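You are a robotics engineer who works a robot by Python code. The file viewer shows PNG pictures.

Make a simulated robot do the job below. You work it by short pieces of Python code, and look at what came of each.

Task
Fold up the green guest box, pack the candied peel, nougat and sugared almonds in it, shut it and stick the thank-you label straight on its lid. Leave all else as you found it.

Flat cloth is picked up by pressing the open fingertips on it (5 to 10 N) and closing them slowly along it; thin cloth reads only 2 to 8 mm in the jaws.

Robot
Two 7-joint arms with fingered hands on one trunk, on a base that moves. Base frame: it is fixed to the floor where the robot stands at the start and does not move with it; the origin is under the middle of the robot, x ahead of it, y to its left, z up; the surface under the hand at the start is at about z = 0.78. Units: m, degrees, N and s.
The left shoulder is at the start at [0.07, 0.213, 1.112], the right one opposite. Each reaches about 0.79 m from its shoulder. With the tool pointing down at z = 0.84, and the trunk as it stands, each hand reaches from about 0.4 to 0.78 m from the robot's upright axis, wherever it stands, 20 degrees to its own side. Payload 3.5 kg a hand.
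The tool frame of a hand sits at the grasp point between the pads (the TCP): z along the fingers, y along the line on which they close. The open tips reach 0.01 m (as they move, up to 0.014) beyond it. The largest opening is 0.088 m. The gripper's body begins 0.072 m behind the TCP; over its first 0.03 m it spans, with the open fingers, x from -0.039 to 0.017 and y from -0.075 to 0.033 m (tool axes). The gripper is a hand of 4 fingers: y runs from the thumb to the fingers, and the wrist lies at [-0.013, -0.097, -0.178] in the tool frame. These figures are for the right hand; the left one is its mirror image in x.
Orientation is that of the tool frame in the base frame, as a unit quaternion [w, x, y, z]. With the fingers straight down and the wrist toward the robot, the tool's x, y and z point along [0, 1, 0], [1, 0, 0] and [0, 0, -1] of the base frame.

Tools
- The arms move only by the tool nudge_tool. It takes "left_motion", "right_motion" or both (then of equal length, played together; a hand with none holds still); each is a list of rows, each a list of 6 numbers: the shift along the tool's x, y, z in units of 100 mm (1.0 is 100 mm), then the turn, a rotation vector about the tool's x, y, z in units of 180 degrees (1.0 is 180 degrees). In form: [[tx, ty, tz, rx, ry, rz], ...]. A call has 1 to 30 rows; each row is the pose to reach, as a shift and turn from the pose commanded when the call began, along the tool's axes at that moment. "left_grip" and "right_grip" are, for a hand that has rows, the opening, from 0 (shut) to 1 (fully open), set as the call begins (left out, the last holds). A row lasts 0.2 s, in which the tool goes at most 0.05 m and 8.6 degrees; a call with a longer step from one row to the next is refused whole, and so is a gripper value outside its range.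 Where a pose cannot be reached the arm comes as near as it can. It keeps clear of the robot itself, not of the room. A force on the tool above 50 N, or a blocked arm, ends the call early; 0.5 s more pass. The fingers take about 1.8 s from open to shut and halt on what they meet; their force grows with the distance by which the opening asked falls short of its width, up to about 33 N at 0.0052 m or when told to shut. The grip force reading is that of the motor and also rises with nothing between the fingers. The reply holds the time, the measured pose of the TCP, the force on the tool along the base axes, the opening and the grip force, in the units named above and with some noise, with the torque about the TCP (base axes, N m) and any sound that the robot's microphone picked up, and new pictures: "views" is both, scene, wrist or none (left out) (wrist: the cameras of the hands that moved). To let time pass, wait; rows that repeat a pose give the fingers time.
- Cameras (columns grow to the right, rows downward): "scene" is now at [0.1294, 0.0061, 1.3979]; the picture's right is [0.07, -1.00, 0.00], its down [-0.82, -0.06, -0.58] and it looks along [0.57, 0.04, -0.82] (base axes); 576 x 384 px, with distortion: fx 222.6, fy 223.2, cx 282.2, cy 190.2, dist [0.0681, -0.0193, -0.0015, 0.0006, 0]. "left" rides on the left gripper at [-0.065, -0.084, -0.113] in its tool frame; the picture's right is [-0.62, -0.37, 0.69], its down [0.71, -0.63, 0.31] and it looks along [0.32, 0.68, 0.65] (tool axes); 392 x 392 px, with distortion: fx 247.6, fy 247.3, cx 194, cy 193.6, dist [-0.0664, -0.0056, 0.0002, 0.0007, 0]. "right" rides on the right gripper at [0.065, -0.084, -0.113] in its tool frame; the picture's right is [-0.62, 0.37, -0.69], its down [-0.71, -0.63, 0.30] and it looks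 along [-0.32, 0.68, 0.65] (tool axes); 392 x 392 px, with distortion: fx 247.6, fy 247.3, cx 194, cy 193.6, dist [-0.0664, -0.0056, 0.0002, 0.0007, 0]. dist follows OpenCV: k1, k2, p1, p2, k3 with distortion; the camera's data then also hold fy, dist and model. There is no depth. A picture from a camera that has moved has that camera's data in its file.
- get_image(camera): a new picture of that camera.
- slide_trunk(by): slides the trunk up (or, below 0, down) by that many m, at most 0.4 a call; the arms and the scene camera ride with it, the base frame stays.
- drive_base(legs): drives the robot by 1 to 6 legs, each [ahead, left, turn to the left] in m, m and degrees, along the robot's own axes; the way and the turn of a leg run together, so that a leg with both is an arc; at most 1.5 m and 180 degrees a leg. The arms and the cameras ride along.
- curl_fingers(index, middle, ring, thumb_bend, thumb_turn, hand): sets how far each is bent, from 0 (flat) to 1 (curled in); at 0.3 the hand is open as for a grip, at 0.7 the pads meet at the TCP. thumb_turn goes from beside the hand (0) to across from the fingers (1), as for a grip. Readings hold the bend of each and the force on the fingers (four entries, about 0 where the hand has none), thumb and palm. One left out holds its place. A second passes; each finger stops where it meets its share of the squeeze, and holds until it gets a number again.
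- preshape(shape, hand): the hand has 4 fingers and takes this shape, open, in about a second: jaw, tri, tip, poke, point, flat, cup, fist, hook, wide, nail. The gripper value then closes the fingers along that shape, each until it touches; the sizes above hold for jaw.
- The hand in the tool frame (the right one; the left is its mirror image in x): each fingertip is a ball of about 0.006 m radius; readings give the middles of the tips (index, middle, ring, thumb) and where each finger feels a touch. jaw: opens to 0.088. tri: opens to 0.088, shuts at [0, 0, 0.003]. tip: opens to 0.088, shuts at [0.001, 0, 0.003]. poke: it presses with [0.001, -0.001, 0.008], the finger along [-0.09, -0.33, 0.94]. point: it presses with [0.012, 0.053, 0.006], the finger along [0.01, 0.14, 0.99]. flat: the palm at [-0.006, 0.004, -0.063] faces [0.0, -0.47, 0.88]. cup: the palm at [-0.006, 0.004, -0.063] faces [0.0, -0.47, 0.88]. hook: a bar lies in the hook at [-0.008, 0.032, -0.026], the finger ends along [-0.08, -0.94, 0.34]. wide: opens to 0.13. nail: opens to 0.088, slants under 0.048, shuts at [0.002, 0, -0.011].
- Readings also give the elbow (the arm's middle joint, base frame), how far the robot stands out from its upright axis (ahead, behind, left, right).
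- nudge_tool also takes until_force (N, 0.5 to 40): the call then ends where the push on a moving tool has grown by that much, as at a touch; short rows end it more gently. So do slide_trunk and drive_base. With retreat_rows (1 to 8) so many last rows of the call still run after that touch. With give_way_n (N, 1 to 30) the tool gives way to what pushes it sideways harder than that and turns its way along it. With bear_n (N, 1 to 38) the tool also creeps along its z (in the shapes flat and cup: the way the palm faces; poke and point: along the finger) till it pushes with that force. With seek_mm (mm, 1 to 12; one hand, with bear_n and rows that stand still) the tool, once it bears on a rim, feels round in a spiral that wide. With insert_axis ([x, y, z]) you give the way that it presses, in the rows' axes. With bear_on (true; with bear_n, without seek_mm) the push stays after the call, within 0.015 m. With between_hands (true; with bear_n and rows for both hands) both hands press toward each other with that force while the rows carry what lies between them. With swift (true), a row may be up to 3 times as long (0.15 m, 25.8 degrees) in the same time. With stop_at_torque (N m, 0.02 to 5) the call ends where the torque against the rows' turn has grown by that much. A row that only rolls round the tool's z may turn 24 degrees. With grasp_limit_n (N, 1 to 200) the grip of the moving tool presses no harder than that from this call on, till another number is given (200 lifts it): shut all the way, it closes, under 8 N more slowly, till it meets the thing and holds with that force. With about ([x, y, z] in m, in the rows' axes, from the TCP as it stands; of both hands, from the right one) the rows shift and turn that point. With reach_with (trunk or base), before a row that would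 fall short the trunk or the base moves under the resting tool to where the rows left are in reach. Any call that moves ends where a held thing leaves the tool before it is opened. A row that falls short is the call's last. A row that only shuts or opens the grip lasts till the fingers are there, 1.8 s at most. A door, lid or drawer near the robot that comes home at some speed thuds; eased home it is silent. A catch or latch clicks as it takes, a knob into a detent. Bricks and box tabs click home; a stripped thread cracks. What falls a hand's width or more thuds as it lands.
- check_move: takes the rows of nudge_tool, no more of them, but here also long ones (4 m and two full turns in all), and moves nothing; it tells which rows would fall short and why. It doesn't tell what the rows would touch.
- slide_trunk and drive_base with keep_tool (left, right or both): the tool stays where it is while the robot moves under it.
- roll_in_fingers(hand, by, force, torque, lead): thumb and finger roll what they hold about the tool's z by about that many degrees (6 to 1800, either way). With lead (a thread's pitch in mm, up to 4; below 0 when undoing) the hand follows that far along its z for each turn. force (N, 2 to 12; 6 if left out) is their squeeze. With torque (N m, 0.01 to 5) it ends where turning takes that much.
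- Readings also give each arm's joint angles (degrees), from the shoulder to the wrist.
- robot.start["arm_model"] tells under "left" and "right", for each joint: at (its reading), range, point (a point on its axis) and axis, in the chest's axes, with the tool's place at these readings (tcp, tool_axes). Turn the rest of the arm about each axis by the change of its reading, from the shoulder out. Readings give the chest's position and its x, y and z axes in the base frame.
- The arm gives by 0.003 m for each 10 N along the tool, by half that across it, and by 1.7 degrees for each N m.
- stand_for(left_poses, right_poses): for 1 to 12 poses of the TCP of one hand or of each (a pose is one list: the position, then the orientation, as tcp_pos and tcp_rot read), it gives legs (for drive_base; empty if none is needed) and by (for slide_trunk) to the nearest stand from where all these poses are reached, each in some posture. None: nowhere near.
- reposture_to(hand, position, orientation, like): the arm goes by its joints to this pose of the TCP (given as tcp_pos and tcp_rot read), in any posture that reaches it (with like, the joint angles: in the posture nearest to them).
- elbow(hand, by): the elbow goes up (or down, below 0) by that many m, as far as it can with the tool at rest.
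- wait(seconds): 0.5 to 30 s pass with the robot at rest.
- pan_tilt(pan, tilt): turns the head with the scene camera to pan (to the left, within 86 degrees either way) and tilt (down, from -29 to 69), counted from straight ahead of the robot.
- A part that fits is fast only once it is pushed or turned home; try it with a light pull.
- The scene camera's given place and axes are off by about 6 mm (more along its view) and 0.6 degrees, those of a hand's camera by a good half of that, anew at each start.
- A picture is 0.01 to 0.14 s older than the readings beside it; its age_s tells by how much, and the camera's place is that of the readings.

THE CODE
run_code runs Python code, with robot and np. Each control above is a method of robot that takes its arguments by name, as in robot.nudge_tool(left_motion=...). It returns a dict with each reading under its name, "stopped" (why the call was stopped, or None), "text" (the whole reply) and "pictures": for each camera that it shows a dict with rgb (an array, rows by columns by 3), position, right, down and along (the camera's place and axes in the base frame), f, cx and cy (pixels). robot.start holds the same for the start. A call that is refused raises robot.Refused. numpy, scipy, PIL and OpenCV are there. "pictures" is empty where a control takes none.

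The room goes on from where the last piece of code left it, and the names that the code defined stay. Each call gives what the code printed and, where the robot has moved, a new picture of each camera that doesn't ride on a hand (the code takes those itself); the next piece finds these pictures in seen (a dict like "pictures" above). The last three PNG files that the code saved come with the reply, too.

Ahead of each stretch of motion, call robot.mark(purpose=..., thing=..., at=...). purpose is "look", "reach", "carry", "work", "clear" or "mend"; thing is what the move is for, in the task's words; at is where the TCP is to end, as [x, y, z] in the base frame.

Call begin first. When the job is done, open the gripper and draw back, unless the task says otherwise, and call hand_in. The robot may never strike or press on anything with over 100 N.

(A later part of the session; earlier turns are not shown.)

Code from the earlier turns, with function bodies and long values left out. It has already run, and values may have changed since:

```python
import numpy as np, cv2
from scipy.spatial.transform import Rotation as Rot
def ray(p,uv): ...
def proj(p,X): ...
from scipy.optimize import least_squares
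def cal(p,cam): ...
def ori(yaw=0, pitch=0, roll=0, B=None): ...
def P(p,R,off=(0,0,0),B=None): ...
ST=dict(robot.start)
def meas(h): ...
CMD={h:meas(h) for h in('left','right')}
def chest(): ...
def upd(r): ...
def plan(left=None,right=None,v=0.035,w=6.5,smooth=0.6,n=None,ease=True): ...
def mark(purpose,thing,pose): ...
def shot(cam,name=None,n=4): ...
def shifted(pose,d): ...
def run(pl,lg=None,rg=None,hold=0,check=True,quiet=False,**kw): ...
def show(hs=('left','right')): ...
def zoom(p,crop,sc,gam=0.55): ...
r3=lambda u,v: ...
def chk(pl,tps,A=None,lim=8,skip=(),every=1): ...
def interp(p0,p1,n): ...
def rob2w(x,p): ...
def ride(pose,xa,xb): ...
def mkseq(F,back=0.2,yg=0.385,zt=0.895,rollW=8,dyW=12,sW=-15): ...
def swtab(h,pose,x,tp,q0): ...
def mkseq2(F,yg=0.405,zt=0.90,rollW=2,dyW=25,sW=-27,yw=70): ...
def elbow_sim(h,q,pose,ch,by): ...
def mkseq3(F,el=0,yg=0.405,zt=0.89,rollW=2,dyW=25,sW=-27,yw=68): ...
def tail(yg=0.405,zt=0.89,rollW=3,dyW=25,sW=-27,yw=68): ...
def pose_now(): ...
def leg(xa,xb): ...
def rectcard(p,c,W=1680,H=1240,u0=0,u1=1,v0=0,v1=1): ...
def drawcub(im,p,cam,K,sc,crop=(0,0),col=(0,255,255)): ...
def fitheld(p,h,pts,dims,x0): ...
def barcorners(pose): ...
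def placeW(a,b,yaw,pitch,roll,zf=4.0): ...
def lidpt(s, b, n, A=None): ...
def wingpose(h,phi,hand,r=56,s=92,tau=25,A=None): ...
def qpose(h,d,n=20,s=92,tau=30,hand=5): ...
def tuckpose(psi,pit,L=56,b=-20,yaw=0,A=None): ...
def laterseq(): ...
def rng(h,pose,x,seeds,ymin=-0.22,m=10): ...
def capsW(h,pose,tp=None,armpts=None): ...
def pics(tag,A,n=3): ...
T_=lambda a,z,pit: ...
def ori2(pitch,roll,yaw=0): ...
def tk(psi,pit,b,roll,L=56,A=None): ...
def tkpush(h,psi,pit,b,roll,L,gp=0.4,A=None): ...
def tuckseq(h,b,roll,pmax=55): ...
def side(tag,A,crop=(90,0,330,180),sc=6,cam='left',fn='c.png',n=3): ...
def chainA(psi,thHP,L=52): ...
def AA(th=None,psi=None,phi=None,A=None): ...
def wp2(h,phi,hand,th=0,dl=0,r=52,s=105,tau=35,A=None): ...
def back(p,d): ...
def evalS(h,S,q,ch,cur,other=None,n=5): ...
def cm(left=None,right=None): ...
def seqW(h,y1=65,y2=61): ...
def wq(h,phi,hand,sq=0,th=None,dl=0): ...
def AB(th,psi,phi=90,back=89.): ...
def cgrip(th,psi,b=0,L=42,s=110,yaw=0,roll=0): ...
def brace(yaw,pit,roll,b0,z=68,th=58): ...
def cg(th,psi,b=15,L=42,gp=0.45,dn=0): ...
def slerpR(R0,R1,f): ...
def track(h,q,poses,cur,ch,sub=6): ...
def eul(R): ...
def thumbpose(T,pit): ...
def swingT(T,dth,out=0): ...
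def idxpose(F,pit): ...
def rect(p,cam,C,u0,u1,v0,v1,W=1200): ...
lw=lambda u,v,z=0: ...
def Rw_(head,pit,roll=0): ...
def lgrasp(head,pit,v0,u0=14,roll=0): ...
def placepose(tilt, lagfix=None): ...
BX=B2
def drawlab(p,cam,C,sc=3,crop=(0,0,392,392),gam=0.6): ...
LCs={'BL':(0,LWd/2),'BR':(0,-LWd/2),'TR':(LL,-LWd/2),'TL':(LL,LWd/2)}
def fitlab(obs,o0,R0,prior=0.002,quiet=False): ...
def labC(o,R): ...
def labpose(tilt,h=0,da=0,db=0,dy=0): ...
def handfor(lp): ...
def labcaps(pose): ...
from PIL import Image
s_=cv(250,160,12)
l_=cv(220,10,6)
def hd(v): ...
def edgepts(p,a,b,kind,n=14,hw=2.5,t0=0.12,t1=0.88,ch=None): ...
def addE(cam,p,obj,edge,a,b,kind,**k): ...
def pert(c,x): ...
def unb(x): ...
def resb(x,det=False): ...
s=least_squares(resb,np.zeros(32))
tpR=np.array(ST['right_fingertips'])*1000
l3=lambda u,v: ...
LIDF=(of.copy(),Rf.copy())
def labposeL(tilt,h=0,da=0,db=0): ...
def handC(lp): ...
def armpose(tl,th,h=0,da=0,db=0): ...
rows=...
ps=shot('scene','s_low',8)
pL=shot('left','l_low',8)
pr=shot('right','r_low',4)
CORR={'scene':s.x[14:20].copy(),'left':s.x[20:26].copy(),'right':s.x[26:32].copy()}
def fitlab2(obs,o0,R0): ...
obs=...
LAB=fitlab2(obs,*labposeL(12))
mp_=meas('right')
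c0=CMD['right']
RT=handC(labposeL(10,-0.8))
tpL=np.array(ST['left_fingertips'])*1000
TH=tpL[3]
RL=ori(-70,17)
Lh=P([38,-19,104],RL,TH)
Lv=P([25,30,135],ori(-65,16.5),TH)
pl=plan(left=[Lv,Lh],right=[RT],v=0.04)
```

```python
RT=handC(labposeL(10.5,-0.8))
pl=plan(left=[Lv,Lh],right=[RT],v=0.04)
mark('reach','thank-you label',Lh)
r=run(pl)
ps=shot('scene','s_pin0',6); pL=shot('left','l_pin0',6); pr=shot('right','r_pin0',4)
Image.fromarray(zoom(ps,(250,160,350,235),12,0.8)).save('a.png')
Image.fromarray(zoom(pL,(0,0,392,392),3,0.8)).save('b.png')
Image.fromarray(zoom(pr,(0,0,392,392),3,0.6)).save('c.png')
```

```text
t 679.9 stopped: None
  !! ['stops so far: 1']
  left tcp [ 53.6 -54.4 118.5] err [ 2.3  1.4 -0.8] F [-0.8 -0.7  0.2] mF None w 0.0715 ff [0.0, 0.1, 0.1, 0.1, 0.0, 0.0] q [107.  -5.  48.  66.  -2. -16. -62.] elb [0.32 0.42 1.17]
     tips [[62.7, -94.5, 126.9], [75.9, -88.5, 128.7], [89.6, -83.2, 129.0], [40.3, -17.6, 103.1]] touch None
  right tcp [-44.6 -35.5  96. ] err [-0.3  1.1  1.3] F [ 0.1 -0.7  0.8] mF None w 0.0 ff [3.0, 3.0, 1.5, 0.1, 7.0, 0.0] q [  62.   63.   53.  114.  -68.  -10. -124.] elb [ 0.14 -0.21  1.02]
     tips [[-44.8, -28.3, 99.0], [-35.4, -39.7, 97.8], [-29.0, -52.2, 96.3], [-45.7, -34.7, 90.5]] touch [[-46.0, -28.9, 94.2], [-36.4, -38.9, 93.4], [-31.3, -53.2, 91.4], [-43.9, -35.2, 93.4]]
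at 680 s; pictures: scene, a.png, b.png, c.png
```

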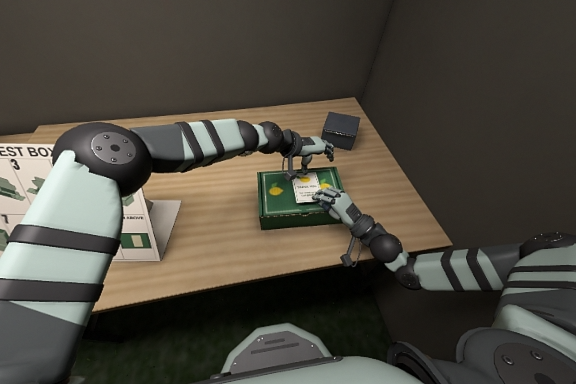

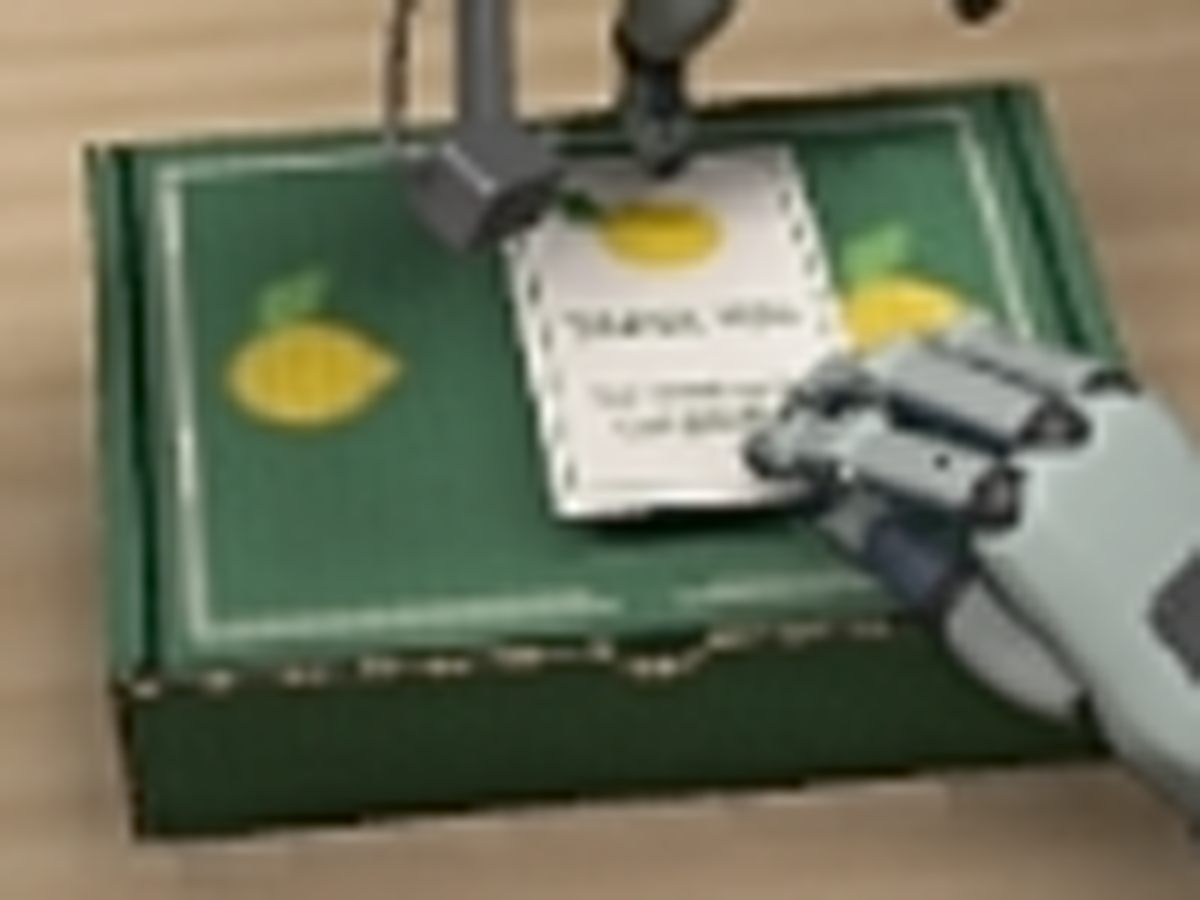

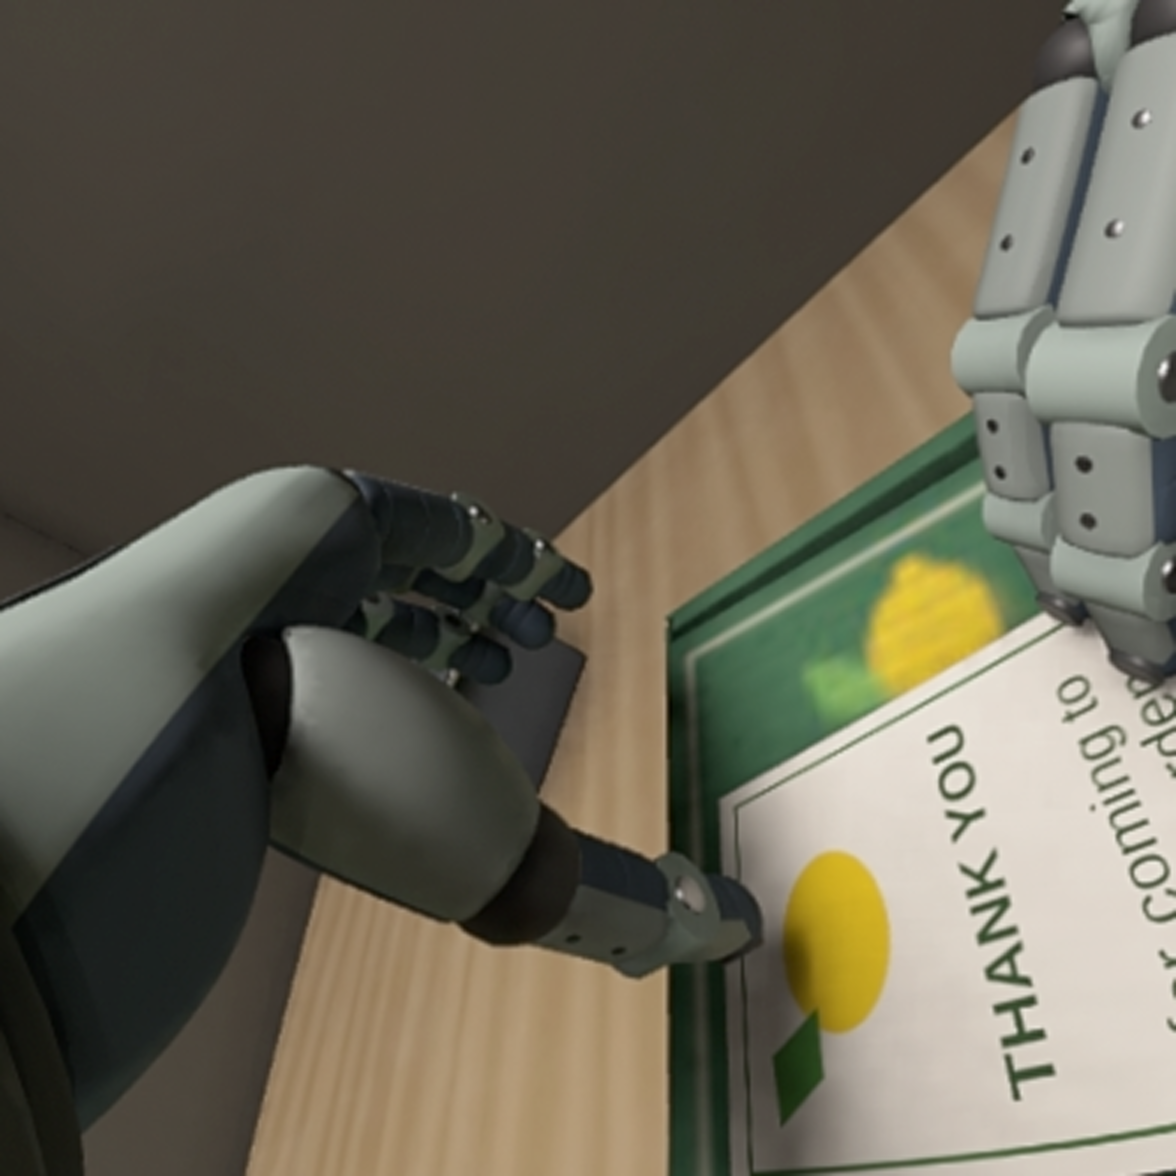

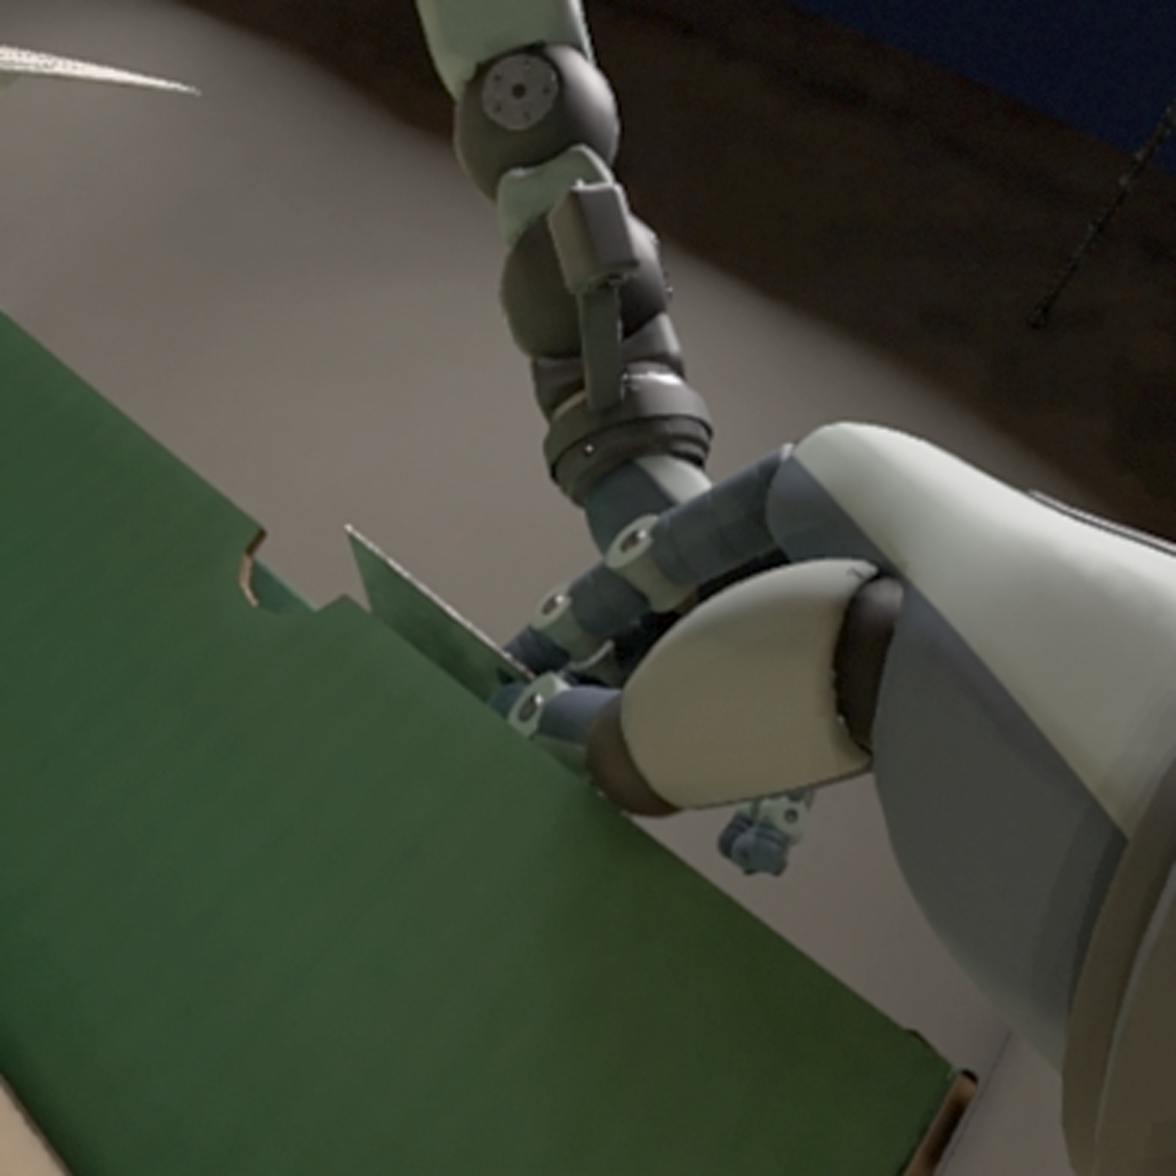

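```python
def onlid(p,cam,uv,h=0):
    c=pert(cal(p,cam),CORR[cam]); of,Rf=LIDF; d=ray(c,uv); o=np.array(c['position']); n=Rf[:,2]
    t=((of+n*h/1000-o)@n)/(d@n); return ((o+d*t[:,None]-of)@Rf*1000)
def lineL(p,cam,a,b,kind,h=0,**k):
    X=onlid(p,cam,edgepts(p,a,b,kind,**k),h); c=X.mean(0); d=np.linalg.svd(X-c)[2][0]; d=d*np.sign(d@(X[-1]-X[0])); return c.round(1),round(hd(d),2)
print('frame T',lineL(pL,'left',r3(702,1170),r3(696,980),'ridge',hw=3), lineL(pL,'left',r3(694,850),r3(690,670),'ridge',hw=3))
print('label T',lineL(pL,'left',r3(728,1170),r3(725,975),1,h=1,hw=2), lineL(pL,'left',r3(722,870),r3(720,805),1,h=1,hw=2,n=4))
print(onlid(pL,'left',[r3(690,656),r3(985,485)]).round(1),onlid(pL,'left',[r3(720,800)],1).round(1))
```

```text
frame T (array([66.4, -0.2,  0. ]), np.float64(-90.0)) (array([ 66.2, -69.5,   0. ]), np.float64(-90.35))
label T (array([59.1,  0.2,  1. ]), np.float64(-91.15)) (array([ 58.2, -45.9,   1. ]), np.float64(-91.29))
[[  66.2 -101.9    0. ]
 [ -20.4 -102.2   -0. ]] [[ 57.7 -54.8   1. ]]
at 680 s; pictures: none, as the robot has not moved
```

```python
def rotabout(pose,c,deg,d=(0,0,0)):
    Rz=Rot.from_euler('z',deg,degrees=True).as_matrix(); return (c+Rz@(pose[0]-c)+BX.R@(np.array(d)/1000),Rz@pose[1])
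farc=LIDF[0]+LIDF[1]@np.array([.0585,-.016,0])
RT2=rotabout(CMD['right'],farc,1.1,(0,-1,0))
Lp=P([36,-20.5,88],RL,TH)
pl={'left':interp(CMD['left'],Lp,4),'right':interp(CMD['right'],RT2,2)+[RT2]*2}
mark('work','thank-you label',Lp)
r=run(pl,until_force=2)
r=run({'left':[CMD['left']]*2},bear_n=3,bear_on=True); show(['right'])
ps=shot('scene','s_pin1',6); pL=shot('left','l_pin1',6)
Image.fromarray(zoom(ps,(250,160,350,235),12,0.8)).save('a.png')
Image.fromarray(zoom(pL,(0,0,392,392),3,0.8)).save('b.png')
```

```text
t 681.2 stopped: stopped in row 4 (right hand): the force on the tool changed by as much as was asked; the commanded pose now lies on the row's line, as far along as the tool got
  !! ['stops so far: 1', "stopped in row 4 (right hand): the force on the tool changed by as much as was asked; the commanded pose now lies on the row's line, as far along as the tool got"]
  left tcp [ 53.  -54.1 108.1] err [0. 0. 0.] F [-0.3  0.3 -0.5] mF None w 0.0715 ff [0.0, 0.1, 0.0, 0.0, 0.0, 0.1] q [106.  -5.  48.  66.  -3. -15. -63.] elb [0.32 0.42 1.16]
     tips [[62.2, -94.2, 116.5], [75.4, -88.2, 118.2], [89.1, -82.9, 118.4], [39.8, -17.2, 92.8]] touch None
  right tcp [-43.2 -37.3  95.2] err [0. 0. 0.] F [-0.5  0.6  1. ] mF None w 0.0 ff [3.0, 2.7, 1.5, 0.1, 7.2, 0.0] q [  63.   64.   53.  113.  -67.  -11. -122.] elb [ 0.14 -0.21  1.02]
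     tips [[-43.5, -30.2, 98.1], [-34.5, -41.9, 96.7], [-29.2, -54.4, 94.9], [-44.1, -38.1, 88.7]] touch [[-45.0, -30.5, 93.6], [-34.6, -41.3, 91.5], [-29.2, -53.9, 91.2], [-42.9, -37.3, 93.7]]
t 681.9 stopped: None
  !! ['stops so far: 1']
  left tcp [ 53.  -54.1 105.6] err [0. 0. 0.] F [-0.4  1.   0.1] mF [-0.02  0.06  0.24] w 0.0715 ff [0.0, 0.0, 0.0, 0.0, 0.5, 0.1] q [105.  -6.  48.  66.  -3. -15. -63.] elb [0.33 0.41 1.16]
     tips [[62.1, -94.2, 114.0], [75.3, -88.2, 115.7], [89.0, -83.0, 115.9], [39.8, -17.2, 90.4]] touch [None, None, None, [35.5, -14.0, 83.6]]
t 681.9 stopped: None
  !! ['stops so far: 1']
  right tcp [-43.2 -37.1  95.1] err [-0.   0.2 -0.1] F [ 0.2 -0.5  1.2] mF [-0.17 -0.27  0.72] w 0.0 ff [2.6, 2.7, 1.9, 0.0, 7.4, 0.0] q [  63.   64.   53.  113.  -67.  -11. -122.] elb [ 0.14 -0.21  1.02]
     tips [[-43.5, -30.0, 98.0], [-34.6, -41.7, 96.6], [-29.2, -54.2, 94.8], [-44.1, -37.9, 88.6]] touch [[-44.5, -29.9, 93.2], [-35.9, -41.5, 92.0], [-29.4, -54.6, 90.7], [-43.1, -36.7, 93.3]]
at 682 s; pictures: scene, a.png, b.png
```

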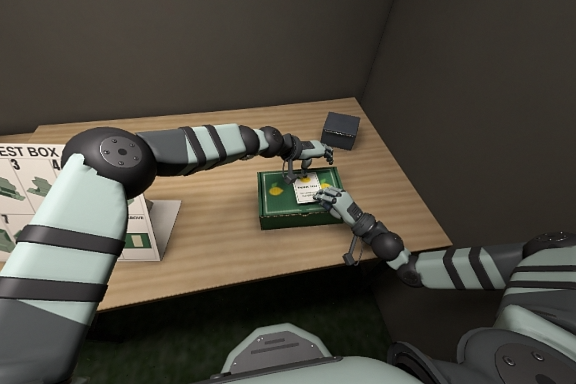

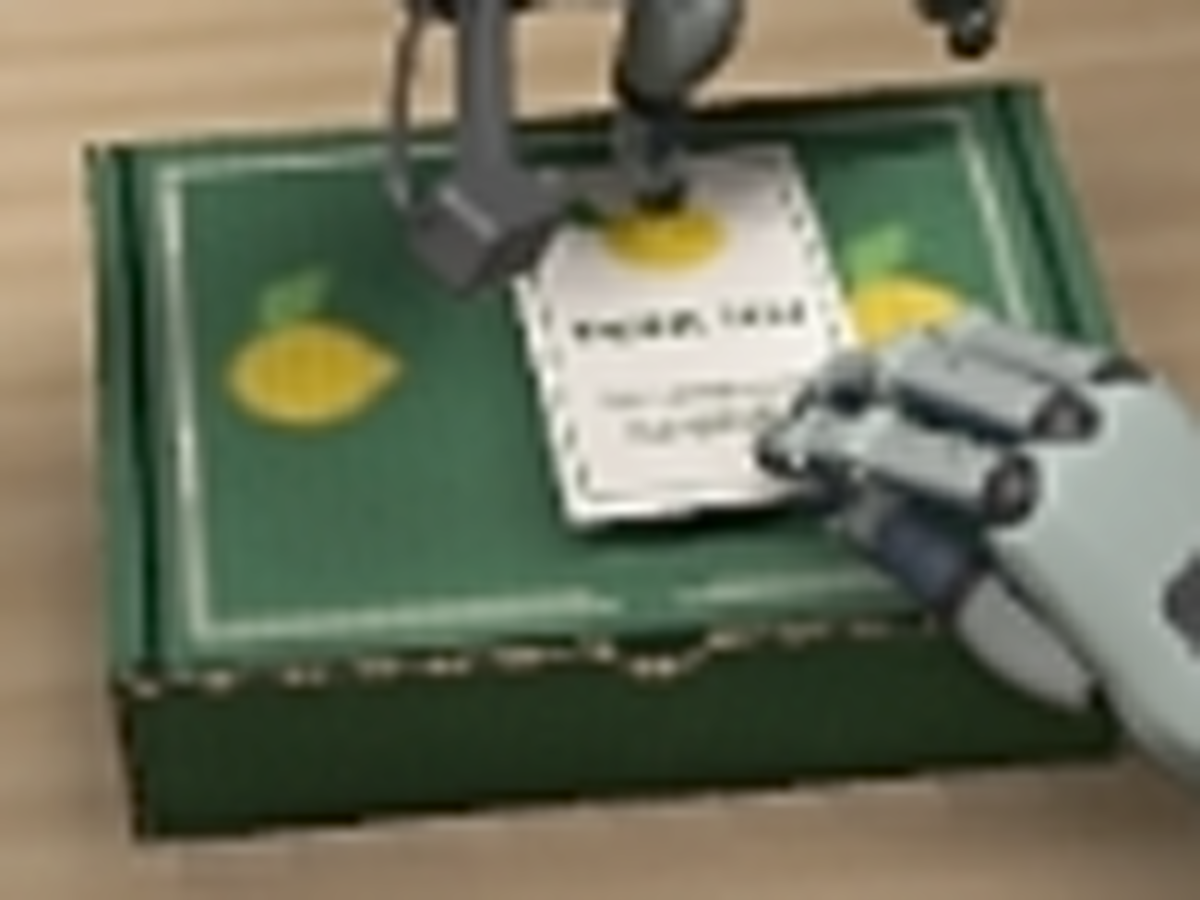

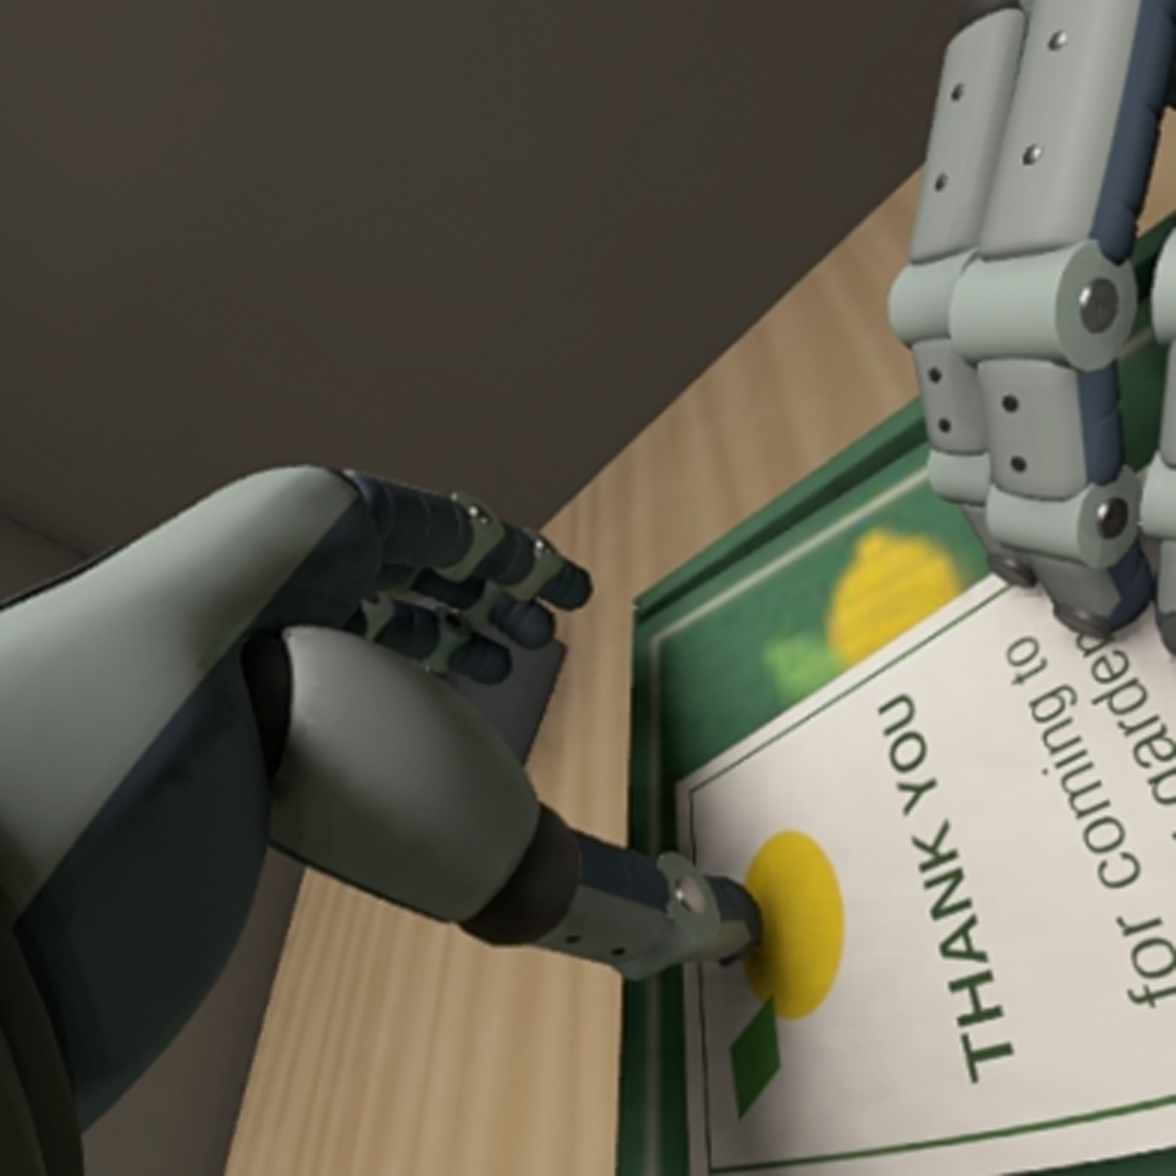

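```python
print('frame T',lineL(pL,'left',r3(652,1170),r3(653,990),'ridge',hw=3), lineL(pL,'left',r3(654,840),r3(655,660),'ridge',hw=3))
print('label T',lineL(pL,'left',r3(691,1170),r3(683,975),1,h=1,hw=2), lineL(pL,'left',r3(679,850),r3(676,790),1,h=1,hw=2,n=4))
print(onlid(pL,'left',[r3(655,641),r3(925,478)]).round(1),onlid(pL,'left',[r3(676,785)],1).round(1))
obs=[(ps,'scene','TR',s_(790,146)),(ps,'scene','BL',s_(570,526)),(pL,'left','TR',r3(676,785))]
print(ST['right_ft_torque'],ST['right_finger forces'])
```

```text
frame T (array([67.2,  2.3, -0. ]), np.float64(-90.28)) (array([ 67.3, -67.6,   0. ]), np.float64(-90.9))
label T (array([57.9,  1.9,  1. ]), np.float64(-88.42)) (array([ 59.2, -46.2,   1. ]), np.float64(-89.34))
[[  66.8 -100.7   -0. ]
 [ -13.4 -100.2    0. ]] [[ 59.2 -54.5   1. ]]
[0.0, -0.03, -0.03] [2.6, 2.7, 1.9, 0.0, 7.4, 0.0]
at 682 s; pictures: none, as the robot has not moved
```

```python
ps=shot('scene','s_pin1',10); pL=shot('left','l_pin1',8)
E=[]
addE('scene',ps,'f','T',s_(172,176),s_(380,160),'ridge',hw=1.8,n=5); addE('scene',ps,'f','T',s_(800,126),s_(958,115),'ridge',hw=1.8,n=4); addE('scene',ps,'f','L',s_(203,635),s_(170,176),'ridge',hw=1.8)
addE('scene',ps,'f','B',s_(206,635),s_(590,604),'ridge',hw=2,n=8); addE('scene',ps,'f','B',s_(715,596),s_(860,584),'ridge',hw=2,n=4); addE('scene',ps,'f','R',s_(958,115),s_(1020,320),'ridge',hw=1.8,n=6)
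addE('scene',ps,'l','L',s_(570,526),s_(516,285),1,hw=1.5,n=10); addE('scene',ps,'l','R',s_(790,146),s_(845,280),1,hw=1.5,n=5,t0=.2); addE('scene',ps,'l','B',s_(790,503),s_(570,526),1,hw=1.5,n=6); addE('scene',ps,'l','T',s_(700,154),s_(790,146),1,hw=1.3,n=3)
addE('left',pL,'f','T',r3(652,1170),r3(653,990),'ridge',hw=3); addE('left',pL,'f','T',r3(654,840),r3(655,660),'ridge',hw=3); addE('left',pL,'f','R',r3(655,641),r3(925,478),'ridge',hw=3)
addE('left',pL,'l','T',r3(691,1170),r3(683,975),1,hw=2); addE('left',pL,'l','T',r3(679,850),r3(676,790),1,hw=2,n=4); addE('left',pL,'l','R',r3(676,785),r3(995,575),1,hw=2); addE('left',pL,'l','L',r3(1176,1150),r3(1030,1172),1,hw=2,n=6)
cs_=pert(cal(ps,'scene'),CORR['scene']); cl_=pert(cal(pL,'left'),CORR['left']); robs=[]
o0,R0=labposeL(10.5)
x0=np.zeros(32); x0[6:14]=s.x[6:14] if len(s.x)==32 else 0
XF=x0[6:14].copy()
def resb2(x,det=False):
    rr=resb(x,det)[:-26]
    return np.concatenate([rr,(x[12:14]-XF[6:8])/.3,x[14:17]/1,x[17:20]/.1,x[20:23]/2,x[23:26]/.4,x[26:32],(x[6:12]-XF[:6])/np.array([1,1,.5,.3,.3,.5])])
s2=least_squares(resb2,x0); resb2(s2.x,True); o,R,of,Rf,F,cc=unb(s2.x); print(s2.x.round(1))
print('label in lid frame',((labC(o,R)-of)@Rf*1000).round(1).tolist()); print(Rot.from_matrix(Rf.T@R).as_euler('ZYX',degrees=True).round(2))
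```

```text
scene f T -0.02 0.08
scene f T -0.19 0.11
scene f L 0.02 0.06
scene f B -0.01 0.03
scene f B 0.01 0.06
scene f R 0.09 0.07
scene l L -0.09 0.11
scene l R -0.25 0.08
scene l B -0.08 0.14
scene l T 0.1 0.24
left f T -0.02 0.03
left f T 0.04 0.19
left f R -0.01 0.05
left l T -0.01 0.1
left l T -0.03 0.08
left l R 0.02 0.09
left l L 0.01 0.1
[ 3.3 -2.8 -4.7 -0.4 -0.6  1.3  3.4  1.8 -1.3  0.4 -2.2  0.3 -0.4  0.7
 -0.1  0.2  0.1  0.  -0.  -0.   0.1 -0.7 -0.3  0.   0.2  0.1  0.   0.
  0.   0.   0.   0. ]
label in lid frame [[-55.1, 17.5, 16.3], [-53.4, -60.5, 16.9], [62.8, -58.1, -3.3], [61.1, 19.8, -3.9]]
[ 1.15  9.86 -0.4 ]
at 682 s; pictures: none, as the robot has not moved
```

```python
r=run({'left':[CMD['left']]*3},bear_n=4,bear_on=True)
if ST['left_finger forces'][4]>2:
    mark('clear','thank-you label',shifted(CMD['right'],[-60,-25,10]))
    r=robot.curl_fingers(index=0.58,middle=0.58,ring=0.58,hand='right'); upd(r); show()
ps=shot('scene','s_pin2',6); pL=shot('left','l_pin2',6); pr=shot('right','r_pin2',4)
Image.fromarray(zoom(ps,(250,160,350,235),12,0.8)).save('a.png')
Image.fromarray(zoom(pL,(0,0,392,392),3,0.8)).save('b.png')
Image.fromarray(zoom(pr,(0,0,392,392),3,0.6)).save('c.png')
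```

```text
t 683.0 stopped: None
  !! ['stops so far: 1']
  left tcp [ 51.6 -55.9 105.2] err [-0.1  0.2  1.4] F [-0.4  0.2  4.8] mF [-0.02  0.72  3.31] w 0.0712 ff [0.1, 0.1, 0.0, 0.0, 4.7, 0.0] q [105.  -6.  48.  65.  -3. -16. -63.] elb [0.32 0.42 1.16]
     tips [[60.8, -96.0, 113.4], [73.9, -90.0, 115.1], [87.6, -84.8, 115.4], [37.9, -18.1, 90.9]] touch [None, None, None, [32.9, -16.2, 83.8]]
t 684.3 stopped: None
  !! ['stops so far: 1']
  left tcp [ 51.7 -54.7 104.8] err [-0.   1.4  1. ] F [-0.   0.6  3.8] mF [-0.48  0.97  4.24] w 0.0717 ff [0.0, 0.0, 0.1, 0.0, 4.0, 0.1] q [105.  -6.  48.  66.  -3. -16. -63.] elb [0.33 0.42 1.16]
     tips [[60.9, -94.8, 113.0], [74.0, -88.8, 114.7], [87.7, -83.5, 115.0], [37.6, -17.2, 90.0]] touch [None, None, None, [35.1, -15.4, 82.8]]
  right tcp [-43.4 -37.2  95. ] err [-0.2  0.2 -0.2] F [ 0.6 -0.5 -1.3] mF [-0.06 -0.44  0.15] w 0.0026 ff [0.1, 0.1, 0.0, 0.0, 1.0, 0.1] q [  63.   64.   53.  113.  -67.  -11. -122.] elb [ 0.14 -0.21  1.02]
     tips [[-41.9, -29.6, 103.5], [-31.6, -37.4, 106.2], [-23.0, -49.4, 104.5], [-43.9, -37.5, 87.8]] touch [None, None, None, [-43.1, -36.1, 92.8]]
at 684 s; pictures: scene, a.png, b.png, c.png
```

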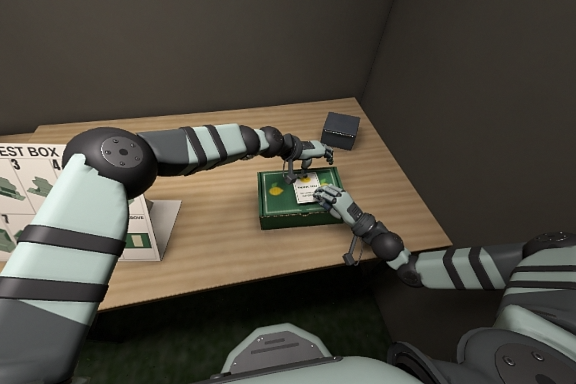

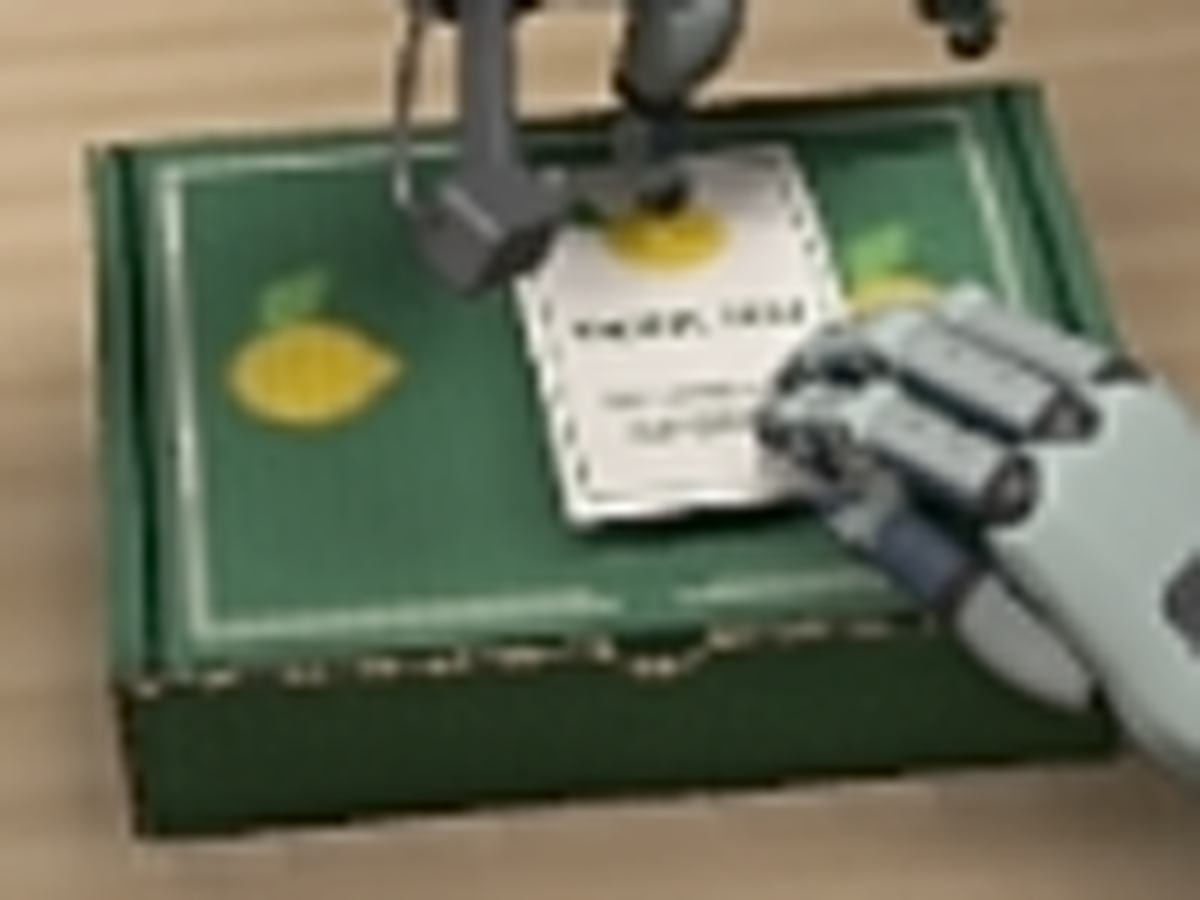

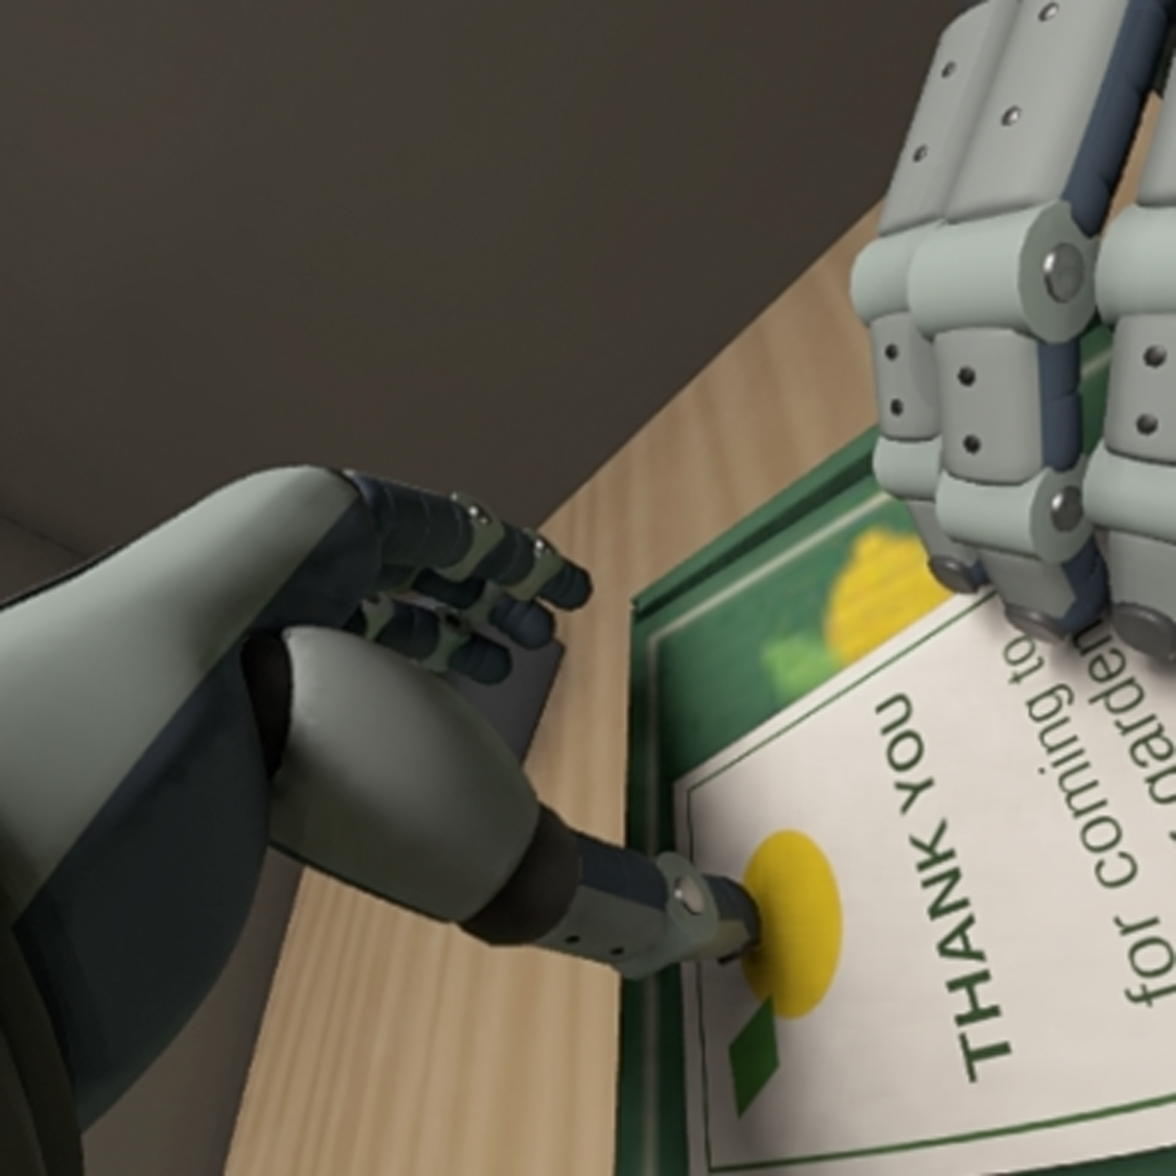

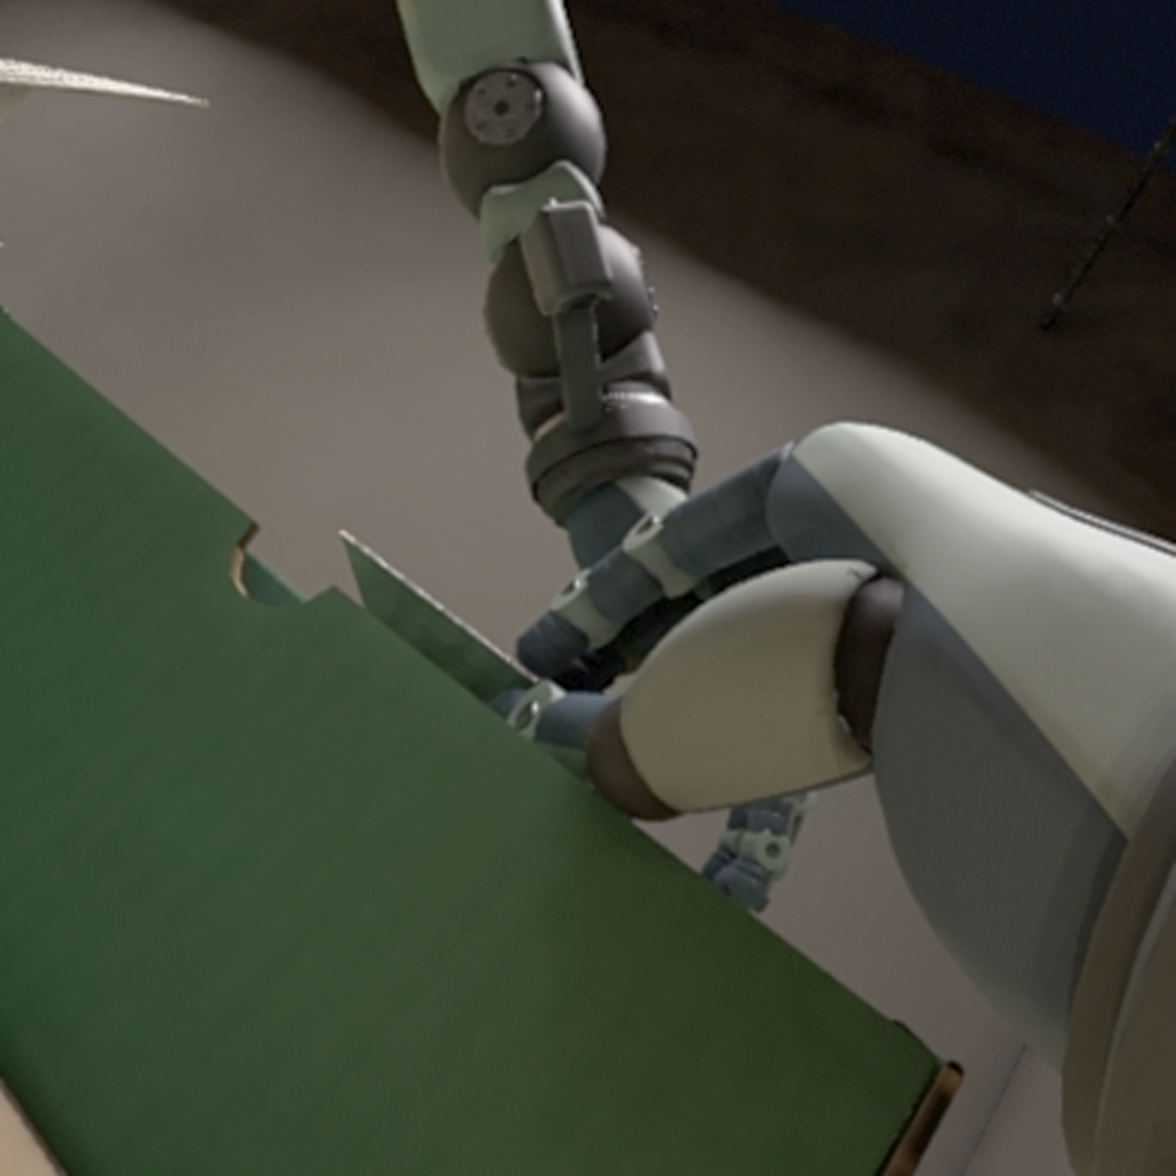

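```python
c=CMD['right']
rows=[shifted(c,d) for d in([-5,0,1],[-11,0,2],[-17,0,2.5],[-23,0,3],[-30,0,5])]
tpR=np.array(ST['right_fingertips'])*1000
cm(right=rows)
tr=track('right',np.array(ST['right_joint angles']),rows,CMD['right'],chest())
for q,e,pts in tr: print(q.round(),round(e,4),pts[3:6,1].min().round(3))
assert min(p[3:6,1].min() for q,e,p in tr)>-0.228
mark('clear','thank-you label',rows[-1])
r=run({'right':rows},until_force=5); show(['left'])
ps=shot('scene','s_pin3',6); pL=shot('left','l_pin3',6); pr=shot('right','r_pin3',4)
Image.fromarray(zoom(ps,(250,160,350,235),12,0.8)).save('a.png')
Image.fromarray(zoom(pL,(0,0,392,392),3,0.8)).save('b.png')
```

```text
every row is in reach
[  63.   64.   53.  114.  -67.  -11. -122.] 0.0 -0.211
[  63.   65.   52.  115.  -67.  -11. -124.] 0.0 -0.213
[  63.   65.   52.  116.  -68.  -12. -125.] 0.0 -0.214
[  62.   66.   52.  117.  -68.  -12. -126.] 0.0 -0.216
[  62.   67.   51.  119.  -68.  -12. -127.] 0.0 -0.218
t 687.0 stopped: None
  !! ['stops so far: 1']
  right tcp [-73.9 -36.  100.5] err [-0.7  1.3  0.3] F [-0.8  0.7  0.9] mF None w 0.011 ff [0.1, 0.1, 0.0, 0.0, 0.0, 0.0] q [  62.   67.   50.  120.  -68.  -12. -128.] elb [ 0.13 -0.22  1.02]
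     tips [[-70.2, -25.2, 117.9], [-60.5, -35.9, 118.1], [-52.6, -47.0, 121.2], [-74.1, -35.7, 94.8]] touch None
t 687.0 stopped: None
  !! ['stops so far: 1']
  left tcp [ 53.6 -55.  101.3] err [ 1.9  1.1 -2.5] F [0.2 0.7 3.5] mF None w 0.0704 ff [0.0, 0.0, 0.0, 0.0, 3.3, 0.0] q [105.  -6.  48.  65.  -3. -16. -63.] elb [0.32 0.41 1.16]
     tips [[62.9, -95.1, 109.5], [76.0, -89.1, 111.2], [89.7, -83.8, 111.5], [40.0, -18.1, 87.6]] touch [None, None, None, [35.7, -15.0, 79.4]]
at 687 s; pictures: scene, a.png, b.png
```

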